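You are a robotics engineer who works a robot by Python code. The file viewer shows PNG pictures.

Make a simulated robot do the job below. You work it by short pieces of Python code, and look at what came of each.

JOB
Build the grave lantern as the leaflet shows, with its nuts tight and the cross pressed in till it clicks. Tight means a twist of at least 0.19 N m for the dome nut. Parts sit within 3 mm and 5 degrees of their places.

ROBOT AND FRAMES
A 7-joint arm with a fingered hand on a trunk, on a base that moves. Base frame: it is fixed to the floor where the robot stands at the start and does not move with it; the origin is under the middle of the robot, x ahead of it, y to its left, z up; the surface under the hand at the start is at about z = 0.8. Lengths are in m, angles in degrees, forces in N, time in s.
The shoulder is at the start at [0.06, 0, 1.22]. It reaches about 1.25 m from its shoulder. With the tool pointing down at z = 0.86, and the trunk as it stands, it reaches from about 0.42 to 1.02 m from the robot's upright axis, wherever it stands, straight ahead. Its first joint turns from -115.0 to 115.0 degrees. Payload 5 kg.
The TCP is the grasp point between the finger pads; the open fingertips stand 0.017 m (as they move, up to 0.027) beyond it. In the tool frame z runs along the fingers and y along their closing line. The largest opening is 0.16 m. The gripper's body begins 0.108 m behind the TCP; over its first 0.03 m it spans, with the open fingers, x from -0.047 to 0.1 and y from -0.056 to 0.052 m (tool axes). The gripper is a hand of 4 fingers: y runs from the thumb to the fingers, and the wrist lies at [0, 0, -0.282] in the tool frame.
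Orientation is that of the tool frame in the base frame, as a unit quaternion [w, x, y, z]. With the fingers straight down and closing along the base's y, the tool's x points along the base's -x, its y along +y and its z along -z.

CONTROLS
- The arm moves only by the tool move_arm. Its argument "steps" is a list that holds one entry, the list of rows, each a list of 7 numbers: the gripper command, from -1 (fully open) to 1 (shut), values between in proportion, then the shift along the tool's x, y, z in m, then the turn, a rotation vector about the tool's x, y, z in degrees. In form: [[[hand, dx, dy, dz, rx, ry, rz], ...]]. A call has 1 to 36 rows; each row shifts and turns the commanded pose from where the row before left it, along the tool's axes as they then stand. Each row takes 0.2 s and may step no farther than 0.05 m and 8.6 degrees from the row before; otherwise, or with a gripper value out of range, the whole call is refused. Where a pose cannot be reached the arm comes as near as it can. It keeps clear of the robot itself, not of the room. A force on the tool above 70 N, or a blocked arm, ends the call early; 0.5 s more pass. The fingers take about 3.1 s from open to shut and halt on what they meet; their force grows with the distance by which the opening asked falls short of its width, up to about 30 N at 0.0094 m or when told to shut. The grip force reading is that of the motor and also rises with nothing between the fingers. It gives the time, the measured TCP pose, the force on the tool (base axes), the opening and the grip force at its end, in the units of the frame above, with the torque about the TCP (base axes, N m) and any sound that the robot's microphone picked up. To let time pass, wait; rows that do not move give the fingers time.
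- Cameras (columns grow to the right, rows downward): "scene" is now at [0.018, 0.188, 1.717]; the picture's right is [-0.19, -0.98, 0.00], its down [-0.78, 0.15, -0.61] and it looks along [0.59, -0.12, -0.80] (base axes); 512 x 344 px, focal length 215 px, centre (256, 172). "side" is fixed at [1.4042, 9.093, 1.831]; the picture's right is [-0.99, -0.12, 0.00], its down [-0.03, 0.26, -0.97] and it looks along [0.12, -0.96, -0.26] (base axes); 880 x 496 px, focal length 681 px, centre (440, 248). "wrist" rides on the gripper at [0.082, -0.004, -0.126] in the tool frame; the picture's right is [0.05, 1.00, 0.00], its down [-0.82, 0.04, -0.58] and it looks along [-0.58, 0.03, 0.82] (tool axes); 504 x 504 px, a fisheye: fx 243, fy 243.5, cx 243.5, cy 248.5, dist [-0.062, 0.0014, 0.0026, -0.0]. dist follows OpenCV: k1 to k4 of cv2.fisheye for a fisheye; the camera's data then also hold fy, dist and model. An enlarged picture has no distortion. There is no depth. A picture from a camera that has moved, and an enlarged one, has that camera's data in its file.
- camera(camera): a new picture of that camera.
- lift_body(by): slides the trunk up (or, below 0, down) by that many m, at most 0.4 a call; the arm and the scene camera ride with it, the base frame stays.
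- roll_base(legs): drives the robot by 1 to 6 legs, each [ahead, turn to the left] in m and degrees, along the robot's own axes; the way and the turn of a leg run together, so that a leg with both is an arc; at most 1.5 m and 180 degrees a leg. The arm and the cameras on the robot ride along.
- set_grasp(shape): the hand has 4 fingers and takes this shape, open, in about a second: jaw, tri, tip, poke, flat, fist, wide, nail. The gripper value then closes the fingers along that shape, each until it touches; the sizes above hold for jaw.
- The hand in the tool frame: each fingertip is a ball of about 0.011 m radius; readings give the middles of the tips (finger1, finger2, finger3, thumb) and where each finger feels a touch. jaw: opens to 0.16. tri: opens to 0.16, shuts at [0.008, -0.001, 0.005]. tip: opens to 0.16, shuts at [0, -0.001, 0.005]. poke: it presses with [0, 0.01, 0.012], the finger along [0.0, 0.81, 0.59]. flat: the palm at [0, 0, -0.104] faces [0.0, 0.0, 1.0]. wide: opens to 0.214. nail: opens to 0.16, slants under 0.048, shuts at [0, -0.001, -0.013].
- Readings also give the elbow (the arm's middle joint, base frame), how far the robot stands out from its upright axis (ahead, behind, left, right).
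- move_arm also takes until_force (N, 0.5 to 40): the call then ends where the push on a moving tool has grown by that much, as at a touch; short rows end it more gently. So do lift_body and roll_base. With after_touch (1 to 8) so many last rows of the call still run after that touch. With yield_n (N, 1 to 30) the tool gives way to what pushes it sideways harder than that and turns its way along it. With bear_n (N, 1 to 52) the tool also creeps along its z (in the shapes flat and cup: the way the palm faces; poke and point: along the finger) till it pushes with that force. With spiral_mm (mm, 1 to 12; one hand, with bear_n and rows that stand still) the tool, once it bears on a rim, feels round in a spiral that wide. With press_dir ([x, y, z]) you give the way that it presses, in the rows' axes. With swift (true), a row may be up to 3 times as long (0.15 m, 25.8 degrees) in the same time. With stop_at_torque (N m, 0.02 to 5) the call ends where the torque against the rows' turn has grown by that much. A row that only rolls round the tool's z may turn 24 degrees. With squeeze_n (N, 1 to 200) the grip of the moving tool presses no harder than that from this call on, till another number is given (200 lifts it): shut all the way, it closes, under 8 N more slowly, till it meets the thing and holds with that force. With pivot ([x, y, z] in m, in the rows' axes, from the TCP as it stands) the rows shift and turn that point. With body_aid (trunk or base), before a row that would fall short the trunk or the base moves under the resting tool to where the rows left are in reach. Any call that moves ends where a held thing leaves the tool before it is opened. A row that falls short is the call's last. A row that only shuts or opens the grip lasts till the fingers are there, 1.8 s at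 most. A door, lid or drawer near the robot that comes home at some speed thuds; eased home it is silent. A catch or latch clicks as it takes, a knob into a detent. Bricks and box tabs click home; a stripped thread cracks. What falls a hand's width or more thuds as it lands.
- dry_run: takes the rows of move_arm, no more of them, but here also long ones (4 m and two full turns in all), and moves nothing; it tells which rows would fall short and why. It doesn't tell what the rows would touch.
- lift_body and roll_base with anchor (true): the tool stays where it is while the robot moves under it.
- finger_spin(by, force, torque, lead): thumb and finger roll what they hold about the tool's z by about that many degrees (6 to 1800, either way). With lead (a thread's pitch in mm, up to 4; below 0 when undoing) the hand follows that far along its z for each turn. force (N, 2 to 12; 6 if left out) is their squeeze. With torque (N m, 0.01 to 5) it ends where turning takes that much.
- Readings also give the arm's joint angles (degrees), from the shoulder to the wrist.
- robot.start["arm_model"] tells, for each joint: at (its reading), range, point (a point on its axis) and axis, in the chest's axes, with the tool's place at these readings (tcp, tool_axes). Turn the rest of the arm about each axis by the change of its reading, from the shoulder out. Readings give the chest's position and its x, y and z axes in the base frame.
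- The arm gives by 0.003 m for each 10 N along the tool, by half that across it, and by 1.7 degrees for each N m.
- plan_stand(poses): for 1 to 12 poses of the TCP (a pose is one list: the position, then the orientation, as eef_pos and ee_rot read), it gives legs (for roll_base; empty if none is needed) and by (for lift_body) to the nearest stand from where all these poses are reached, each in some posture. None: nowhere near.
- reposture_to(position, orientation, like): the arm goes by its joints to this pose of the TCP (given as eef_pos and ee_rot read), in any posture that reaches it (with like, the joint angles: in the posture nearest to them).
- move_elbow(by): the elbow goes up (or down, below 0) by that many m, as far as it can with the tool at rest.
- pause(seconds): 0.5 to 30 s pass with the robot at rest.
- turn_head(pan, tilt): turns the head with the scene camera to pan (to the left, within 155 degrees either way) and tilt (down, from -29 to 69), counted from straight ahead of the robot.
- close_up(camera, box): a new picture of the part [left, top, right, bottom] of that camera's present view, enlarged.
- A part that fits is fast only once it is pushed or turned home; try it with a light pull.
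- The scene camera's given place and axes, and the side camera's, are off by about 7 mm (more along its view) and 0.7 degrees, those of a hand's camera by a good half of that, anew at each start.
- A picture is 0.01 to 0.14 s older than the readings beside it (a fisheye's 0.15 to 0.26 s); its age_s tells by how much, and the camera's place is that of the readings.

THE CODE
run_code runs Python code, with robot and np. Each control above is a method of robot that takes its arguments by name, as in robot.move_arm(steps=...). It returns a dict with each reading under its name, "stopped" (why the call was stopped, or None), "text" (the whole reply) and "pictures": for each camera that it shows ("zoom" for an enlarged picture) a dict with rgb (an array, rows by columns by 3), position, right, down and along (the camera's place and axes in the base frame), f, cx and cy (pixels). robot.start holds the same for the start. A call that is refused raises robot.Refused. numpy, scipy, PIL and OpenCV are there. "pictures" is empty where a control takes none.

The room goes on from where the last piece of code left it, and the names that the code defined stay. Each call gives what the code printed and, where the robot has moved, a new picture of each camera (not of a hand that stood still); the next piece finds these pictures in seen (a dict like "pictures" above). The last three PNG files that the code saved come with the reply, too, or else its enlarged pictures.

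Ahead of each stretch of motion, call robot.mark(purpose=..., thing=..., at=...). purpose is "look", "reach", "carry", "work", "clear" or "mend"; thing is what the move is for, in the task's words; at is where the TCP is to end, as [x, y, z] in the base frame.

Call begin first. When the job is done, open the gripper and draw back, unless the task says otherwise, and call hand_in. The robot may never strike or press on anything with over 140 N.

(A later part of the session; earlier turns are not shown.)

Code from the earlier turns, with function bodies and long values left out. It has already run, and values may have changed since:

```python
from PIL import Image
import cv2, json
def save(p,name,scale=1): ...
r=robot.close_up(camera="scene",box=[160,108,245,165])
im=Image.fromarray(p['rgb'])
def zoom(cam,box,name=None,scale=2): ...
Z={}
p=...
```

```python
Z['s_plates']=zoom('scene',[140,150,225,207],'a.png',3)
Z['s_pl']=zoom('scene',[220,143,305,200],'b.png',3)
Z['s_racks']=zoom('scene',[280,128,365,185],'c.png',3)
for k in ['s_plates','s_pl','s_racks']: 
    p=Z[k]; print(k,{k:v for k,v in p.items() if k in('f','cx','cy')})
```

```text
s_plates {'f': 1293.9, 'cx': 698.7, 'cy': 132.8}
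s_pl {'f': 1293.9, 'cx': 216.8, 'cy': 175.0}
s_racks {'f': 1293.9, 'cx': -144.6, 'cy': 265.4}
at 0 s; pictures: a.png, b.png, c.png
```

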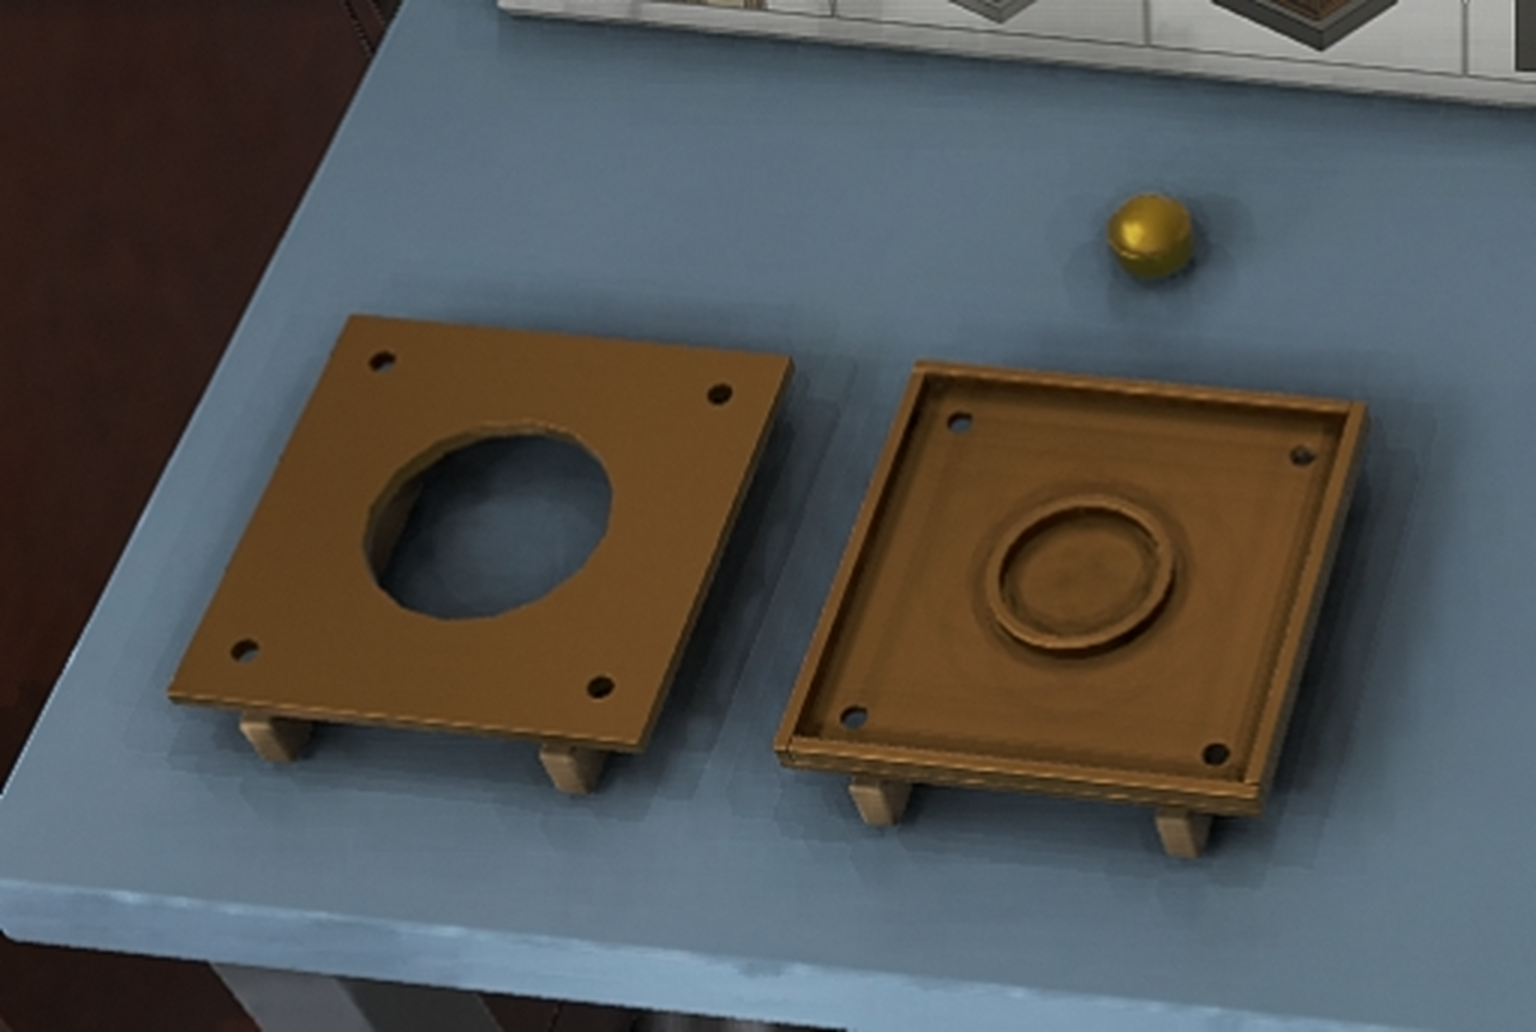

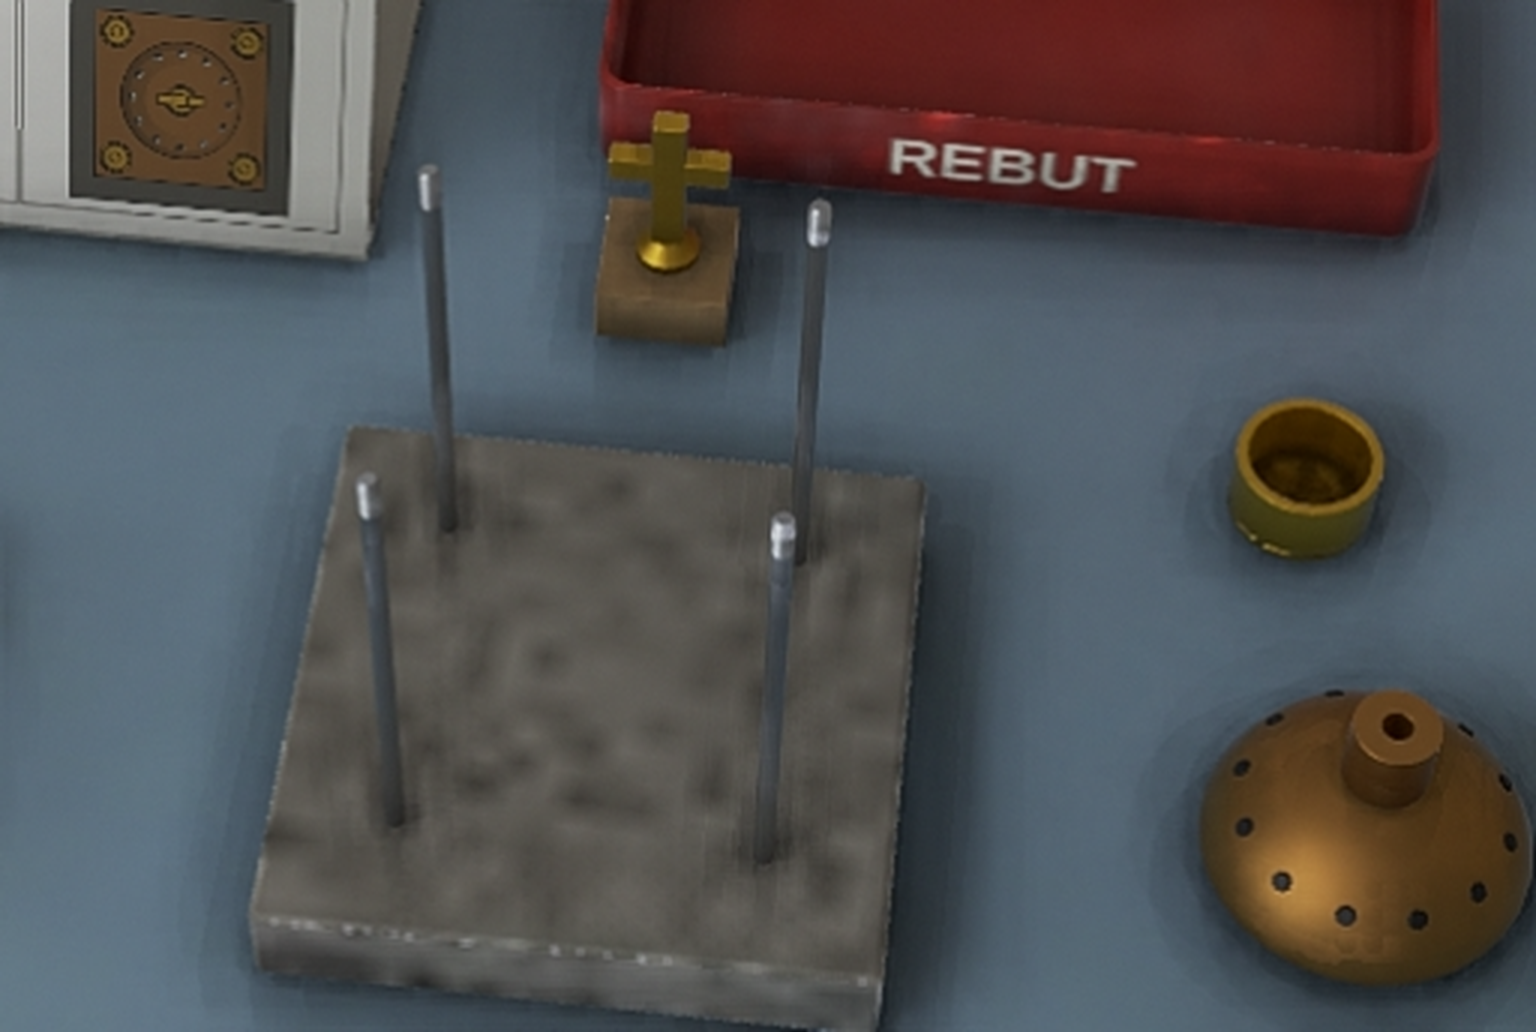

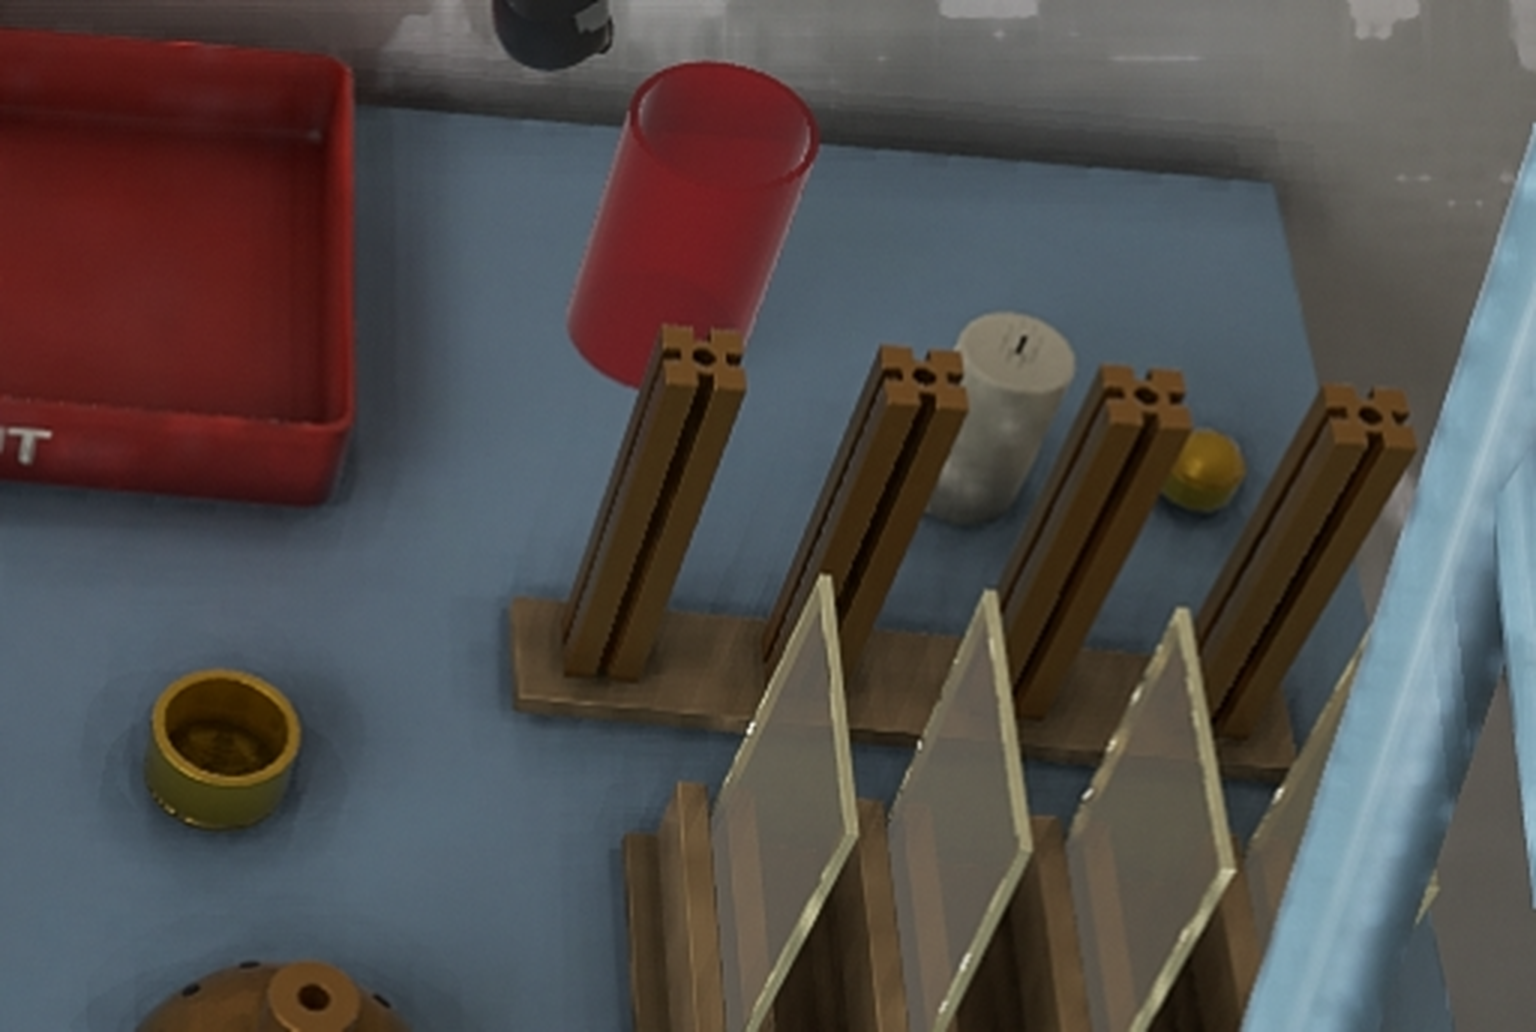

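```python
from scipy.spatial.transform import Rotation as Rot
from scipy.optimize import least_squares
np.set_printoptions(precision=4,suppress=True,linewidth=160)
def ray(p,u,v):
    if p.get('model')=='fisheye':
        K=np.array([[p['f'],0,p['cx']],[0,p['fy'],p['cy']],[0,0,1.]])
        xy=cv2.fisheye.undistortPoints(np.array([[[u,v]]],float),K,np.array(p['dist'],float))[0,0]
    else: xy=((u-p['cx'])/p['f'],(v-p['cy'])/p['f'])
    d=xy[0]*np.array(p['right'])+xy[1]*np.array(p['down'])+np.array(p['along'])
    return np.array(p['position'],float),d/np.linalg.norm(d)
def onz(p,u,v,z):
    o,d=ray(p,u,v); return o+d*(z-o[2])/d[2]
def tri(rays):
    A=np.zeros((3,3));b=np.zeros(3)
    for o,d in rays:
        M=np.eye(3)-np.outer(d,d);A+=M;b+=M@o
    x=np.linalg.solve(A,b)
    return x,[float(np.linalg.norm(np.cross(x-o,d))) for o,d in rays]
SC={'w_panes':2,'w_posts':2,'w_pl':2,'w_dome':2,'w_cross':2,'w_rods':2,'s_plates':3,'s_pl':3,'s_racks':3}
OBS={
'rodNR':[('w_rods',574,457),('s_pl',783,519)],
'rodNL':[('w_rods',989,657),('s_pl',367,479)],
'rodFR':[('w_cross',655,268),('s_pl',820,205)],
'rbNR':[('w_rods',355,421),('s_pl',765,857)],
'rbNL':[('w_rods',650,556),('s_pl',396,820)],
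'rbFL':[('w_rods',461,862),('s_pl',449,526)],
'plNR':[('w_rods',315,225),('s_pl',882,975)],
'plNL':[('w_rods',817,476),('s_pl',254,912)],
'plFR':[('w_rods',68,818),('s_pl',925,482)],
'plFL':[('w_rods',489,975),('s_pl',349,427)],
'dome':[('w_dome',632,642),('s_pl',1398,726)],
'cup':[('w_dome',619,924),('s_pl',1310,457)],
'cross':[('w_cross',413,776),('s_pl',671,122)],
'post1':[('w_posts',776,574),('s_racks',704,357)],
'post2':[('w_posts',602,520),('s_racks',925,376)],
'post3':[('w_posts',415,462),('s_racks',1147,396)],
'post4':[('w_posts',214,399),('s_racks',1371,415)],
'candle':[('w_posts',590,598),('s_racks',1018,352)],
'pane1F':[('w_posts',698,345),('s_racks',825,577)],
'pane1N':[('w_posts',686,32),('s_racks',851,835)],
'pane2F':[('w_posts',552,295),('s_racks',990,593)],
'pane2N':[('w_panes',636,619),('s_racks',1026,852)],
'pane3F':[('w_posts',375,232),('s_racks',1182,611)],
'pane3N':[('w_panes',512,566),('s_racks',1229,873)],
'flNR':[('w_pl',799,647),('s_plates',1216,754)],
'flNL':[('w_pl',961,728),('s_plates',853,716)],
'flFR':[('w_pl',626,851),('s_plates',1302,456)],
'flFL':[('w_pl',776,914),('s_plates',959,422)],
'rfFR':[('w_pl',878,958),('s_plates',720,394)],
}
P={}
for k,o in OBS.items():
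    x,e=tri([ray(Z[n],u/SC[n],v/SC[n]) for n,u,v in o]); P[k]=x
    print(k,x,np.round(e,4))
```

```text
rodNR [0.5646 0.0469 0.9772] [0.0021 0.0021]
rodNL [0.5945 0.1435 0.9787] [0.0018 0.0018]
rodFR [0.6624 0.0165 0.9763] [0.0016 0.0016]
rbNR [0.5649 0.0464 0.8254] [0.0032 0.0032]
rbNL [0.5943 0.1435 0.8277] [0.0027 0.0027]
rbFL [0.691  0.1134 0.827 ] [0.0027 0.0027]
plNR [0.5216 0.0242 0.8283] [0.003 0.003]
plNL [0.5715 0.185  0.8287] [0.0033 0.0033]
plFR [ 0.6828 -0.0256  0.8249] [0.0022 0.0022]
plFL [0.7328 0.1363 0.8263] [0.0029 0.0029]
dome [ 0.5524 -0.1228  0.861 ] [0.0029 0.0029]
cup [ 0.6728 -0.1399  0.8224] [0.0024 0.0024]
cross [0.792  0.029  0.8734] [0.0021 0.0021]
post1 [ 0.6915 -0.2663  0.9364] [0.0017 0.0017]
post2 [ 0.6736 -0.3236  0.9361] [0.0017 0.0017]
post3 [ 0.656  -0.3813  0.9351] [0.0019 0.0019]
post4 [ 0.6383 -0.4389  0.9344] [0.0019 0.0019]
candle [ 0.7406 -0.4042  0.8607] [0.0014 0.0014]
pane1F [ 0.6145 -0.2724  0.9299] [0.0019 0.0019]
pane1N [ 0.5336 -0.2481  0.9281] [0.003 0.003]
pane2F [ 0.6018 -0.3141  0.9294] [0.0024 0.0024]
pane2N [ 0.5212 -0.2902  0.9268] [0.003 0.003]
pane3F [ 0.5867 -0.3618  0.929 ] [0.0025 0.0025]
pane3N [ 0.5056 -0.338   0.9269] [0.0032 0.0032]
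flNR [0.6095 0.3123 0.8235] [0.0031 0.0031]
flNL [0.6393 0.4082 0.8245] [0.0035 0.0035]
flFR [0.7059 0.2828 0.8227] [0.0031 0.0031]
flFL [0.7357 0.3786 0.8237] [0.0035 0.0035]
rfFR [0.7565 0.4453 0.8271] [0.0034 0.0034]
at 0 s; pictures: none, as the robot has not moved
```

```python
Z['s_hand']=zoom('scene',[245,80,335,142],'a.png',3)
Z['side_hand']=zoom('side',[540,70,686,152],'b.png',2)
Z['w_palm']=zoom('wrist',[90,200,420,490],'c.png',2)
for k in ['s_hand','side_hand','w_palm']: 
    p=Z[k]; print(k,{k:v for k,v in p.items() if k in('f','cx','cy')})
```

```text
s_hand {'f': 1191.8, 'cx': 67.4, 'cy': 510.5}
side_hand {'f': 4106.9, 'cx': -602.7, 'cy': 1073.8}
w_palm {'f': 117.5, 'cx': 251.8, 'cy': 251.8}
at 0 s; pictures: a.png, b.png, c.png
```

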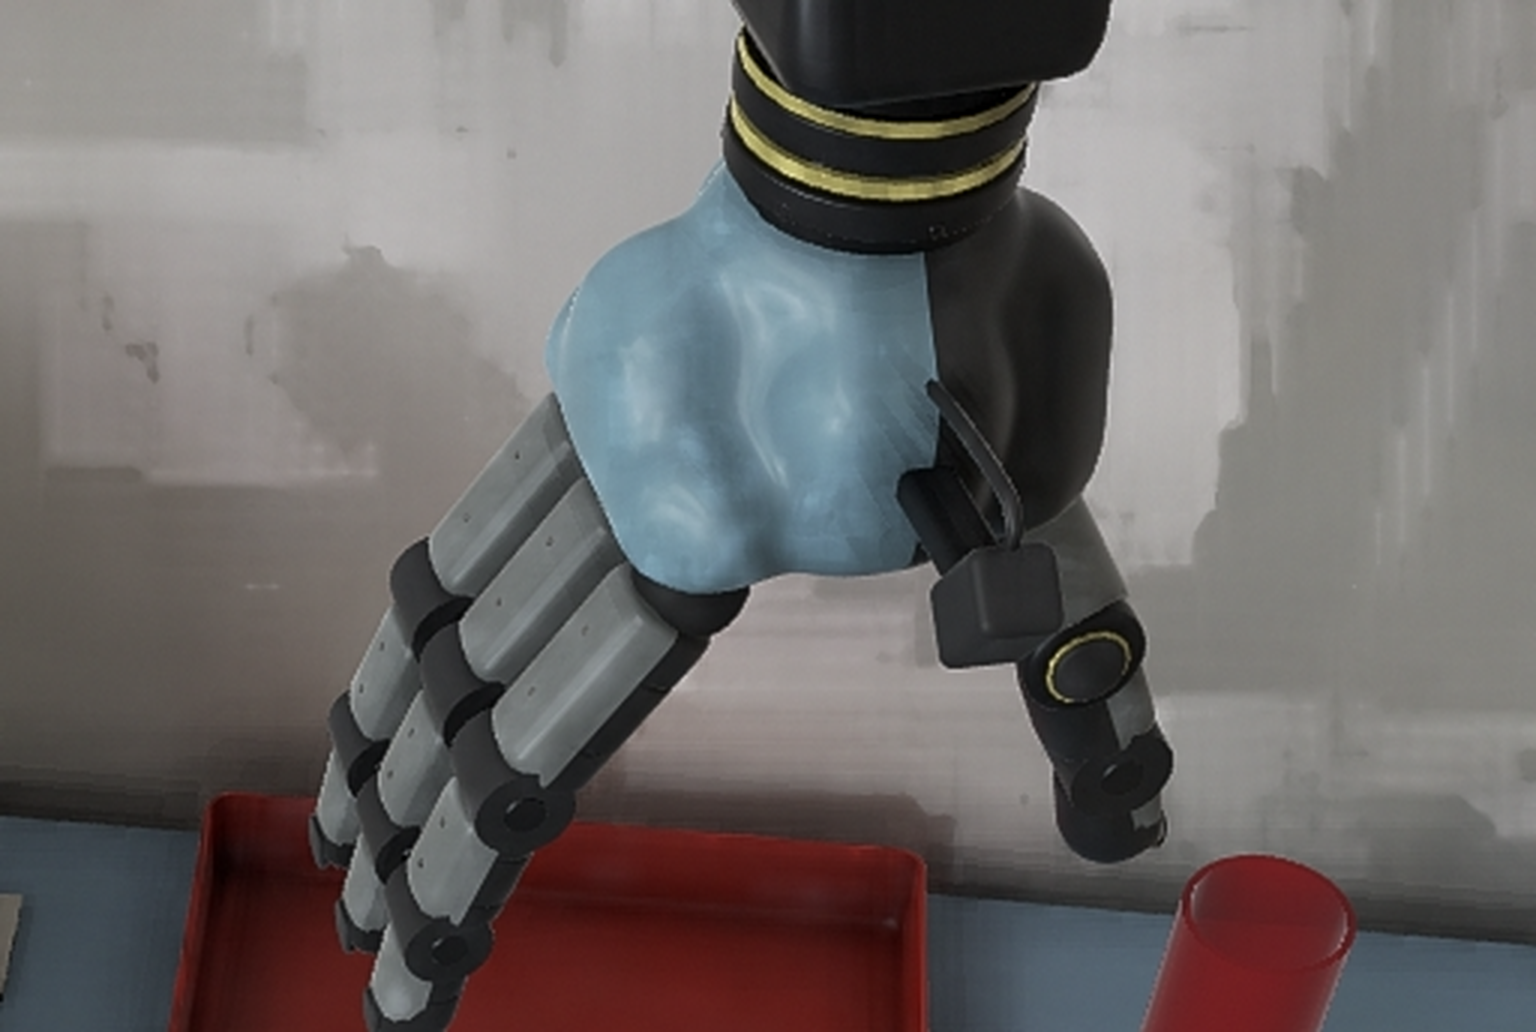

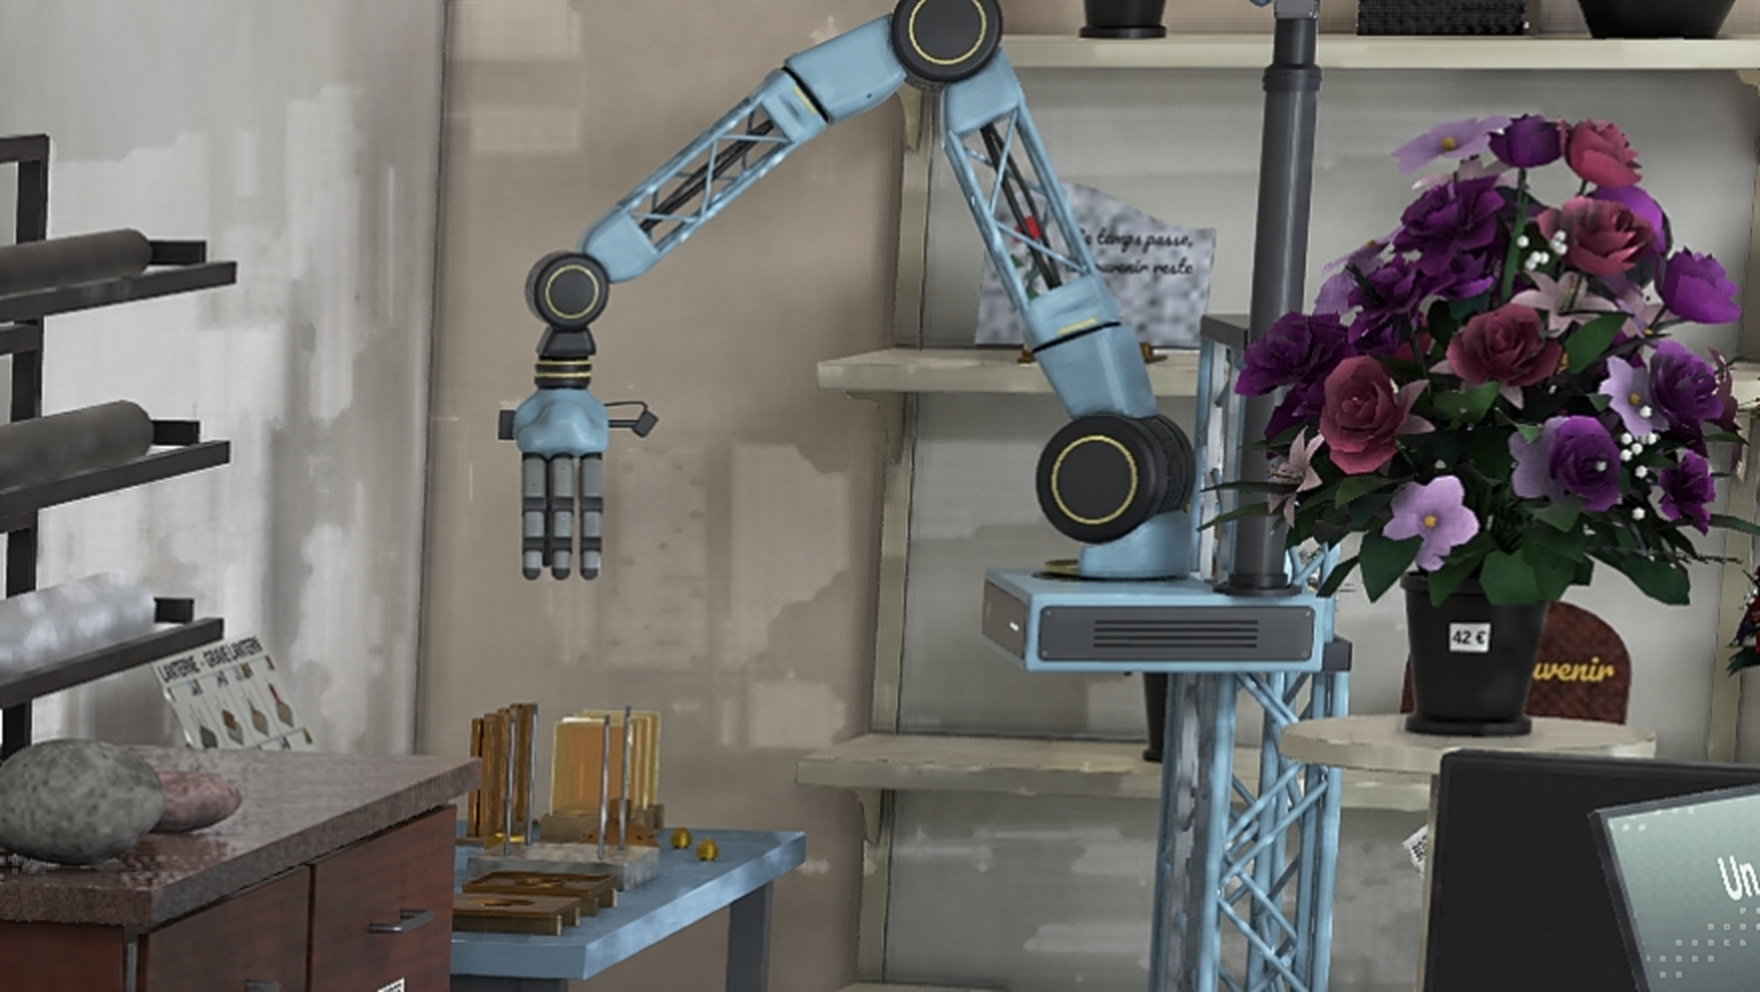

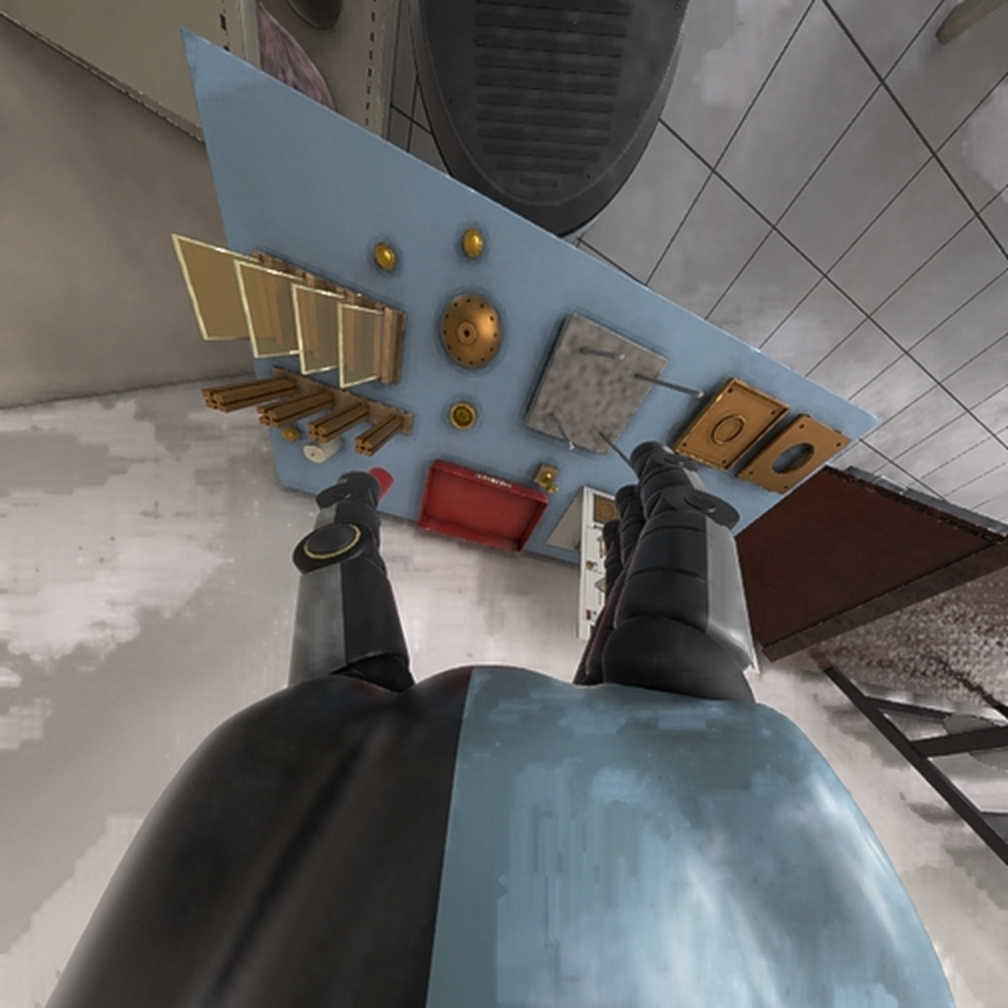

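```python
from scipy.spatial.transform import Slerp
from PIL import ImageDraw
import pickle
R0=Rot.from_matrix(np.diag([-1.,1,-1]))
def Rd(yaw,tilty=0,tiltx=0): return Rot.from_euler('z',yaw,degrees=True)*R0*Rot.from_euler('y',tilty,degrees=True)*Rot.from_euler('x',tiltx,degrees=True)
def q2R(q): return Rot.from_quat([q[1],q[2],q[3],q[0]])
def R2q(R): q=R.as_quat(); return [q[3],q[0],q[1],q[2]]
def yawof(R):
    m=R.as_matrix(); return np.degrees(np.arctan2(-m[0,1],m[1,1]))
S={'r':robot.start,'p':np.array(robot.start['eef_pos']),'R':q2R(robot.start['ee_rot']),'g':-1.0}
def G(w): return float(np.clip(1-w/0.08,-1,1))
def show(r):
    R=q2R(r['ee_rot']); m=R.as_matrix()
    print('t',r['time_s'],'pos',r['eef_pos'],'yaw %.2f'%yawof(R),'zax',np.round(m[:,2],4),'F',r['contact_force'],'M',r['moment'],'w',r['width'],'gf',r['gripper_force'],'stop',r['stopped'])
    print('   meas-cmd mm',np.round((np.array(r['eef_pos'])-S['p'])*1000,1),'deg',np.round((R*S['R'].inv()).as_rotvec(degrees=True),2),'J',r['joint angles'])
    known=('time_s','eef_pos','ee_rot','contact_force','moment','width','gripper_force','shape','fingertips','joint angles','elbow','trunk travel','robot x','stands out','chest','head pan')
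    for l in r['text'].split('\n'):
        if l.strip() and not l.startswith(known): print('   >>',l)
def torows(poses):
    rows=[];p,R=S['p'],S['R']
    for (q,Q,g) in poses:
        d=R.inv().apply(q-p); rv=(R.inv()*Q).as_rotvec(degrees=True)
        rows.append([float(g)]+[float(x) for x in d]+[float(x) for x in rv]); p,R=q,Q
    return rows
def run(poses,**kw):
    r=None
    for i in range(0,len(poses),36):
        ch=poses[i:i+36]; r=robot.move_arm(steps=[torows(ch)],**kw)
        S['p'],S['R'],S['g']=ch[-1]; S['r']=r
        if r['stopped'] or any(k in kw for k in('bear_n','yield_n')):
            show(r); S['p']=np.array(r['eef_pos']); 
            if 'yield_n' in kw or 'stop_at_torque' in kw: S['R']=q2R(r['ee_rot'])
            return r
    show(r); return r
def plan(wps,v=0.04,w=7.5,rad=0.04,g=None,gfrom=0.0,acc=0.014,vend=None):
    # wps: list of (pos,R or None); rounded corners, eased ends; v in m per row
    pts=[S['p']];Rs=[S['R']]
    for q,Q in wps: pts.append(np.array(q,float)); Rs.append(Q if Q is not None else Rs[-1])
    L=[max(np.linalg.norm(pts[i+1]-pts[i]),1e-6) for i in range(len(wps))]
    u=[]; Pp=[]
    def add(uu,pp): u.append(uu);Pp.append(pp)
    cut=[0]+[min(rad,L[i-1]*0.49 if i>1 else L[i-1]*0.8,L[i]*0.49 if i<len(L)-1 else L[i]*0.8) for i in range(1,len(L))]+[0]
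    for i in range(len(L)):
        a,b=cut[i]/L[i],1-cut[i+1]/L[i]
        for t in np.linspace(a,b,60): add(i+t,pts[i]+(pts[i+1]-pts[i])*t)
        if i<len(L)-1:
            A=pts[i]+(pts[i+1]-pts[i])*b; c=cut[i+1]/L[i+1]; B=pts[i+1]+(pts[i+2]-pts[i+1])*c
            for t in np.linspace(0,1,30)[1:-1]: add(i+b+t*(1-b+c),(1-t)**2*A+2*t*(1-t)*pts[i+1]+t*t*B)
    u=np.array(u);Pp=np.array(Pp)
    sl=Slerp(np.arange(len(Rs)),Rot.concatenate(Rs)); RR=sl(np.clip(u,0,len(L)))
    ds=np.maximum(np.linalg.norm(np.diff(Pp,axis=0),axis=1),np.degrees((RR[:-1].inv()*RR[1:]).magnitude())*v/w)
    s=np.r_[0,np.cumsum(ds+1e-9)];T=s[-1]
    n=1
    while True:
        k=np.arange(1,n+1); st=np.minimum(v,np.minimum(acc*k,acc*(n+1-k)))
        if st.sum()>=T-1e-7: break
        n+=1
    ss=np.cumsum(st)*T/st.sum()
    out=[]
    for j,x in enumerate(ss):
        q=np.array([np.interp(x,s,Pp[:,c]) for c in range(3)]); Q=sl(min(np.interp(x,s,u),len(L)))
        out.append((q,Q,S['g'] if (g is None or x/T<gfrom) else g))
    return out
def go(wps,kw={},**k): return run(plan(wps,**k),**kw)
def hold(g,n=1,**kw): return run([(S['p'],S['R'],g)]*n,**kw)
# cameras with calibration
CAL={'wrist':np.zeros(6),'scene':np.zeros(6),'side':np.zeros(6)}
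def campose(p,cal=None):
    c=CAL[p['cam']] if cal is None else cal
    M=np.array([p['right'],p['down'],p['along']],float).T
    M=Rot.from_matrix(M).as_matrix()
    return np.array(p['position'])+M@c[:3]+p.get('dp',0), Rot.from_rotvec(p.get('dr',np.zeros(3))).as_matrix()@M@Rot.from_rotvec(c[3:]).as_matrix()
def proj(p,X,cal=None,raw=False):
    o,M=campose(p,np.zeros(6) if raw else cal); x=(np.atleast_2d(X)-o)@M
    if p.get('model')=='fisheye':
        rr=np.hypot(x[:,0],x[:,1]); th=np.arctan2(rr,x[:,2]); k=p['dist']
        td=th*(1+k[0]*th**2+k[1]*th**4+k[2]*th**6+k[3]*th**8)
        uv=np.c_[p['cx']+p['f']*td*x[:,0]/rr,p['cy']+p['fy']*td*x[:,1]/rr]
    else: uv=np.c_[p['cx']+p['f']*x[:,0]/x[:,2],p['cy']+p['f']*x[:,1]/x[:,2]]
    return uv if np.ndim(X)>1 else uv[0]
def ray(p,u,v):
    o,M=campose(p); d=M@np.array([(u-p['cx'])/p['f'],(v-p['cy'])/p['f'],1]); return o,d/np.linalg.norm(d)
for k,p in Z.items(): p['cam']={'w':'wrist','s':'scene','side':'side'}[k.split('_')[0]]; p['view']=0; p['rd']=robot.start
CUR={}
VIEW=[0]
def cur(cam):
    if CUR.get(cam,(None,))[0]!=S['r']['time_s']:
        p=robot.camera(camera=cam)['pictures'][cam]; p['cam']=cam; CUR[cam]=(S['r']['time_s'],p)
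    return CUR[cam][1]
def look(cam,X,half,name=None):
    p=cur(cam); c=proj(p,np.array(X,float)); H,W=p['rgb'].shape[:2]
    hw=half*W/H
    b=[c[0]-hw,c[1]-half,c[0]+hw,c[1]+half]
    b=[max(0,b[0]),max(0,b[1]),min(W,b[2]),min(H,b[3])]
    z=robot.close_up(camera=cam,box=[int(round(x)) for x in b])['pictures']['zoom']
    z['cam']=cam; z['view']=S['r']['time_s']; z['rd']={k:v for k,v in S['r'].items() if k!='pictures'}
    if name: Z[name]=z
    return z
TA=-17.1
def ax(yaw=None):
    t=np.radians(TA if yaw is None else yaw); return np.array([np.cos(t),np.sin(t),0]),np.array([-np.sin(t),np.cos(t),0])
def top(p,C,half,px=500,yaw=None,grid=0.005,marks=(),gain=1.0,e=None):
    # the picture laid on the level plane through C; up = away from the robot (a), left = b
    A,B=ax(yaw) if e is None else e; C=np.array(C,float)
    t=(np.arange(px)+0.5)/px*2*half-half
    X=C-t[:,None,None]*A-t[None,:,None]*B
    uv=proj(p,X.reshape(-1,3)).reshape(px,px,2).astype(np.float32)-0.5
    im=cv2.remap(np.asarray(p['rgb']).astype(np.uint8),uv[...,0],uv[...,1],cv2.INTER_CUBIC)
    im=Image.fromarray(np.clip(im*gain,0,255).astype(np.uint8)); d=ImageDraw.Draw(im)
    if grid:
        for k in range(-int(half/grid),int(half/grid)+1):
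            for l in range(-int(half/grid),int(half/grid)+1):
                x=px/2+k*grid/half*px/2; y=px/2+l*grid/half*px/2
                n=6 if k==l==0 else 1
                d.line([x-n,y,x+n,y],fill=(0,255,0)); d.line([x,y-n,x,y+n],fill=(0,255,0))
    for m,rr in marks:
        m=np.array(m)-C; x=px/2-m@B/half*px/2; y=px/2-m@A/half*px/2; q=rr/half*px/2
        d.ellipse([x-q,y-q,x+q,y+q],outline=(0,255,255))
    return im
def mont(ims,name,cols=3):
    w=max(i.width for i in ims);h=max(i.height for i in ims);n=len(ims)
    M=Image.new('RGB',(w*min(cols,n),h*((n+cols-1)//cols)))
    for k,i in enumerate(ims): M.paste(i,(k%cols*w,k//cols*h))
    M.save(name)
# rough rest
s=Z['s_racks'];s2=Z['s_plates'];s3=Z['s_pl']
for nm,p,u,v,z in [('tableFR',s,1272,184,.8),('tableF',s,360,105,.8),('glassbotL',s,569,320,.8),('nutA',s2,1151,236,.81),('nutD',s,1203,468,.81),('leafBR',s3,368,260,.8),('leafBL',s2,500,12,.8),
  ('rfNL',s2,245,651,.827),('rfNR',s2,600,687,.827),('rfFL',s2,382,361,.827),('rfFR',s2,720,394,.827),
  ('rfcNL',s2,168,691,.827),('rfcNR',s2,640,743,.827),('rfcFR',s2,793,357,.827),('flcNL',s2,776,749,.83),('flcNR',s2,1260,797,.83),('flcFR',s2,1367,404,.83),('flcFL',s2,917,361,.83),
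  ('ringL',s2,986,582,.829),('ringR',s2,1175,568,.829),('ringiL',s2,1000,582,.829),('ringiR',s2,1161,568,.829),('cupL',s3,1236,457,.8224),('cupR',s3,1384,462,.8224)]:
    print(nm,onz(p,u/3,v/3,z))
for z in (.88,.89,.9,.91): print(z,onz(s,629/3,112/3,z),onz(s,820/3,138/3,z))
```

```text
tableFR [ 0.8473 -0.5609  0.8   ]
tableF [ 0.9436 -0.2711  0.8   ]
glassbotL [ 0.8324 -0.3061  0.8   ]
nutA [0.8115 0.3247 0.81  ]
nutD [ 0.724  -0.4738  0.81  ]
leafBR [0.8225 0.1206 0.8   ]
leafBL [0.9548 0.5271 0.8   ]
rfNL [0.6951 0.5733 0.827 ]
rfNR [0.6643 0.4772 0.827 ]
rfFL [0.792  0.5435 0.827 ]
rfFR [0.7608 0.447  0.827 ]
rfcNL [0.6856 0.5927 0.827 ]
rfcNR [0.6438 0.466  0.827 ]
rfcFR [0.7706 0.4264 0.827 ]
flcNL [0.6327 0.4291 0.83  ]
flcNR [0.5926 0.3024 0.83  ]
flcFR [0.719  0.2639 0.83  ]
flcFL [0.7597 0.3904 0.83  ]
ringL [0.6779 0.3727 0.829 ]
ringR [0.6725 0.321  0.829 ]
ringiL [0.6771 0.3689 0.829 ]
ringiR [0.6733 0.3248 0.829 ]
cupL [ 0.678  -0.1164  0.8224]
cupR [ 0.6679 -0.1585  0.8224]
0.88 [ 0.8436 -0.3127  0.88  ] [ 0.821  -0.3668  0.88  ]
0.89 [ 0.8337 -0.3067  0.89  ] [ 0.8114 -0.3602  0.89  ]
0.9 [ 0.8239 -0.3007  0.9   ] [ 0.8018 -0.3536  0.9   ]
0.91 [ 0.814  -0.2947  0.91  ] [ 0.7923 -0.3469  0.91  ]
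at 0 s; pictures: none, as the robot has not moved
```

```python
robot.mark(purpose="reach",thing="floor plate",at=[0.674,0.346,0.83])
r=go([((0.65,0.10,1.075),Rd(-12))],g=G(0.152))
PC=np.array([0.6285,0.080,0.977]); A,B=ax()
nom={'rodNR':PC-.0505*A-.0505*B,'rodNL':PC-.0505*A+.0505*B,'rodFR':PC+.0505*A-.0505*B,'rodFL':PC+.0505*A+.0505*B}
ims=[]
for k,X in nom.items():
    z=look('wrist',X,35,'v1_'+k); ims.append(top(z,X,0.012,400,grid=0.002))
mont(ims,'a.png',2)
```

```text
t 1.9 pos [0.6496, 0.1013, 1.0754] yaw -12.05 zax [ 0.0036 -0.0044 -1.    ] F [0.4, 0.9, -0.1] M [0.02, -0.01, 0.0] w 0.1515 gf 0.0 stop None
   meas-cmd mm [-0.4  1.3  0.4] deg [-0.25 -0.2  -0.05] J [8.6, 25.9, 22.7, 111.5, -14.0, 45.1, -56.0]
   >> joints allow a turn about the tool's z of: [290.0, -160.0]
at 2 s; pictures: scene, wrist, side, a.png
```

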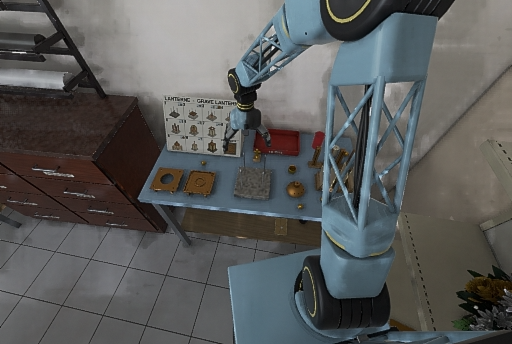

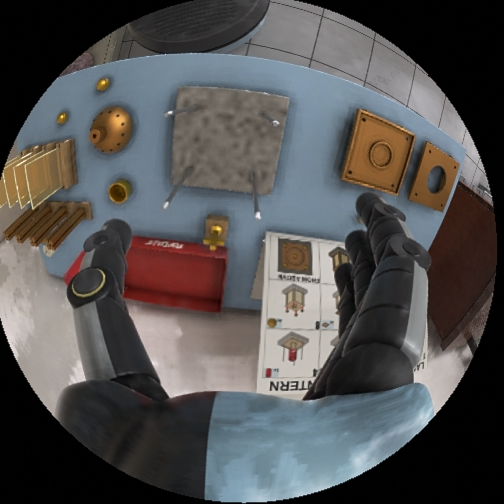

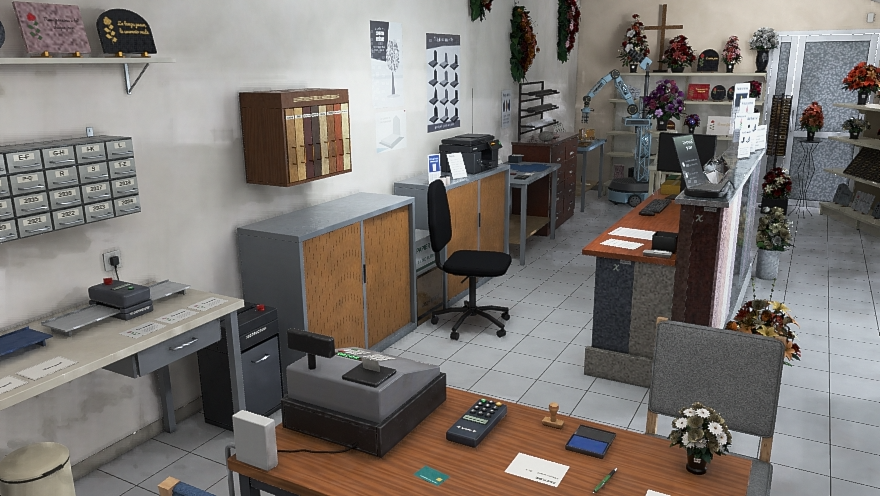

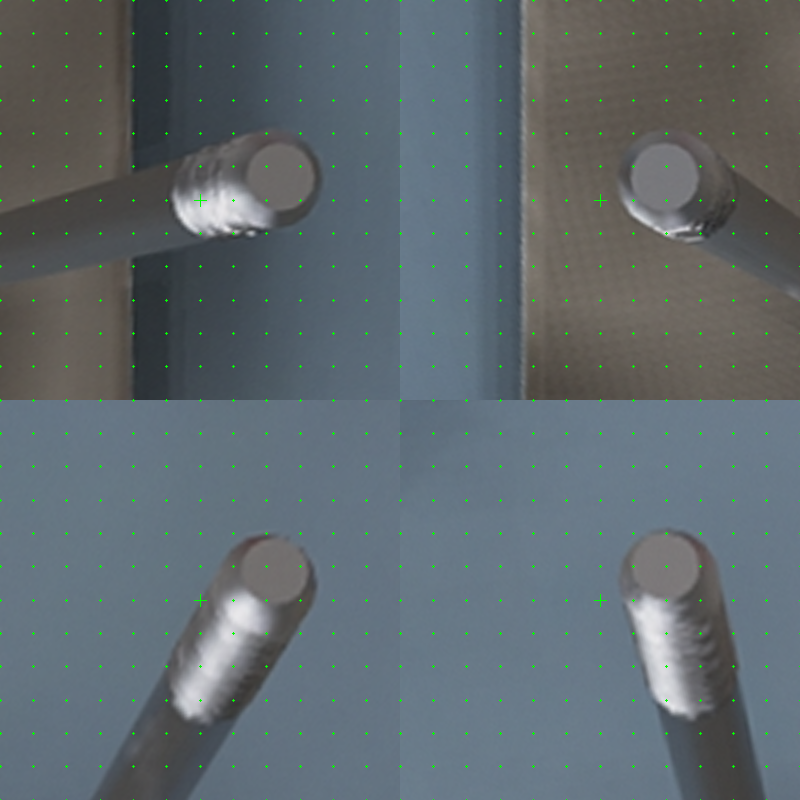

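```python
from scipy.ndimage import map_coordinates, gaussian_filter
from scipy.optimize import minimize
FO=[]  # (feature, pic, u, v)
def fitc(p,C,r,search=0.005,sign=0,rvar=0.15,arc=None):
    A,B=ax(); C=np.array(C,float)
    half=search+r*1.4+0.001; res=max(r/35,0.00005); px=int(2*half/res)
    im=np.asarray(top(p,C,half,px,grid=0)).astype(float); res=2*half/px
    im=gaussian_filter(im,(1.2,1.2,0)); gy,gx=np.gradient(im,axis=(0,1))
    th=np.linspace(0,2*np.pi,64,endpoint=False) if arc is None else np.radians(np.linspace(arc[0],arc[1],64))
    c,s=np.cos(th),np.sin(th)
    gxl,gyl=gx.mean(2),gy.mean(2)
    def sc(x,y,rr):
        X=np.asarray(x)[...,None]+rr*c; Y=np.asarray(y)[...,None]+rr*s
        if sign: 
            g=sign*(map_coordinates(gxl,[Y,X],order=1)*c+map_coordinates(gyl,[Y,X],order=1)*s)
            return (np.sign(g)*np.sqrt(np.abs(g)+0.05)).mean(-1)
        g=sum((map_coordinates(gx[...,k],[Y,X],order=1)*c+map_coordinates(gy[...,k],[Y,X],order=1)*s)**2 for k in range(3))
        return (g**0.25).mean(-1)
    t=np.arange(-search/res,search/res+1,max(1.5,search/res/40))+px/2-0.5; xx,yy=np.meshgrid(t,t); best=(-1e9,)
    for f in (1-rvar*0.6,1,1+rvar*0.6):
        v=sc(xx,yy,r/res*f); i=np.unravel_index(v.argmax(),v.shape)
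        if v[i]>best[0]: best=(v[i],xx[i],yy[i],r/res*f)
    o=minimize(lambda q:-sc(q[0],q[1],np.clip(q[2],r/res*(1-rvar),r/res*(1+rvar))),best[1:],method='Nelder-Mead',options={'initial_simplex':np.array(best[1:])+np.r_[np.zeros((1,3)),np.eye(3)]})
    x,y,rr=o.x; rr=np.clip(rr,r/res*(1-rvar),r/res*(1+rvar))
    return C-(y+0.5-px/2)*res*A-(x+0.5-px/2)*res*B, rr*res
def addobs(f,pic,X):
    uv=proj(Z[pic],X); FO[:]=[o for o in FO if not(o[0]==f and o[1]==pic)]; FO.append((f,pic,uv[0],uv[1]))
def circ(f,pic,C,r,px=260,add=True,**k):
    X,rr=fitc(Z[pic],C,r,**k)
    if add: addobs(f,pic,X)
    print('%-8s %-12s'%(f,pic),X,'r %.2f'%(rr*1000))
    im=top(Z[pic],X,rr*1.5+0.003,px,grid=0,marks=[(X,rr)],gain=1.4); ImageDraw.Draw(im).text((3,3),f+' '+pic,fill=(255,255,0))
    LAST[f]=X
    return im
LAST={}
ims=[]
for k,X in nom.items(): ims.append(circ(k,'v1_'+k,X+0.0015*A-0.004*B,0.002,search=0.002))
z=look('wrist',(P['flNR']+P['flFL'])/2,45,'v1_fl')
z=look('wrist',(0.727,0.51,0.827),42,'v1_rf')
z=look('wrist',P['dome'],35,'v1_dome'); z=look('wrist',P['cup'],35,'v1_cup'); z=look('wrist',P['post2'],45,'v1_post'); z=look('wrist',P['cross'],35,'v1_cross')
z=look('wrist',P['pane2N'],50,'v1_pane'); z=look('wrist',(0.6285,0.08,0.827),65,'v1_plinth')
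P.update(rfNL=np.array([0.6917,0.5715,0.827]),rfNR=np.array([0.6610,0.4755,0.827]),rfFL=np.array([0.7885,0.5415,0.827]))
for k in ('flNR','flNL','flFR','flFL'): ims.append(circ(k,'v1_fl',P[k],0.0037,search=0.008,sign=1))
for k in ('rfNR','rfNL','rfFR','rfFL'): ims.append(circ(k,'v1_rf',P[k],0.0037,search=0.009,sign=1))
ims.append(circ('dome','v1_dome',P['dome'],0.004,search=0.008,sign=1))
ims.append(circ('cup','v1_cup',P['cup'],0.0215,search=0.008,sign=-1))
for k in ('post1','post2','post3','post4'): ims.append(circ(k,'v1_post',P[k],0.0036,search=0.006,sign=1))
mont(ims,'a.png',6)
```

```text
rodNR    v1_rodNR     [0.5653 0.0416 0.977 ] r 2.01
rodNL    v1_rodNL     [0.5953 0.139  0.977 ] r 2.01
rodFR    v1_rodFR     [0.6622 0.0121 0.977 ] r 1.98
rodFL    v1_rodFL     [0.6923 0.1091 0.977 ] r 1.99
flNR     v1_fl        [0.609  0.3086 0.8235] r 3.71
flNL     v1_fl        [0.6383 0.4043 0.8245] r 3.70
flFR     v1_fl        [0.7049 0.2793 0.8227] r 3.63
flFL     v1_fl        [0.7342 0.375  0.8237] r 3.68
rfNR     v1_rf        [0.659  0.4718 0.827 ] r 3.56
rfNL     v1_rf        [0.6886 0.5685 0.827 ] r 3.51
rfFR     v1_rf        [0.7545 0.4417 0.8271] r 3.46
rfFL     v1_rf        [0.7843 0.5386 0.827 ] r 3.33
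dome     v1_dome      [ 0.5537 -0.1253  0.861 ] r 4.28
cup      v1_cup       [ 0.6746 -0.1404  0.8224] r 21.34
post1    v1_post      [ 0.6932 -0.2636  0.9364] r 3.06
post2    v1_post      [ 0.6758 -0.3202  0.9361] r 3.20
post3    v1_post      [ 0.6586 -0.3779  0.9351] r 3.18
post4    v1_post      [ 0.6414 -0.4354  0.9344] r 3.24
at 2 s; pictures: a.png
```

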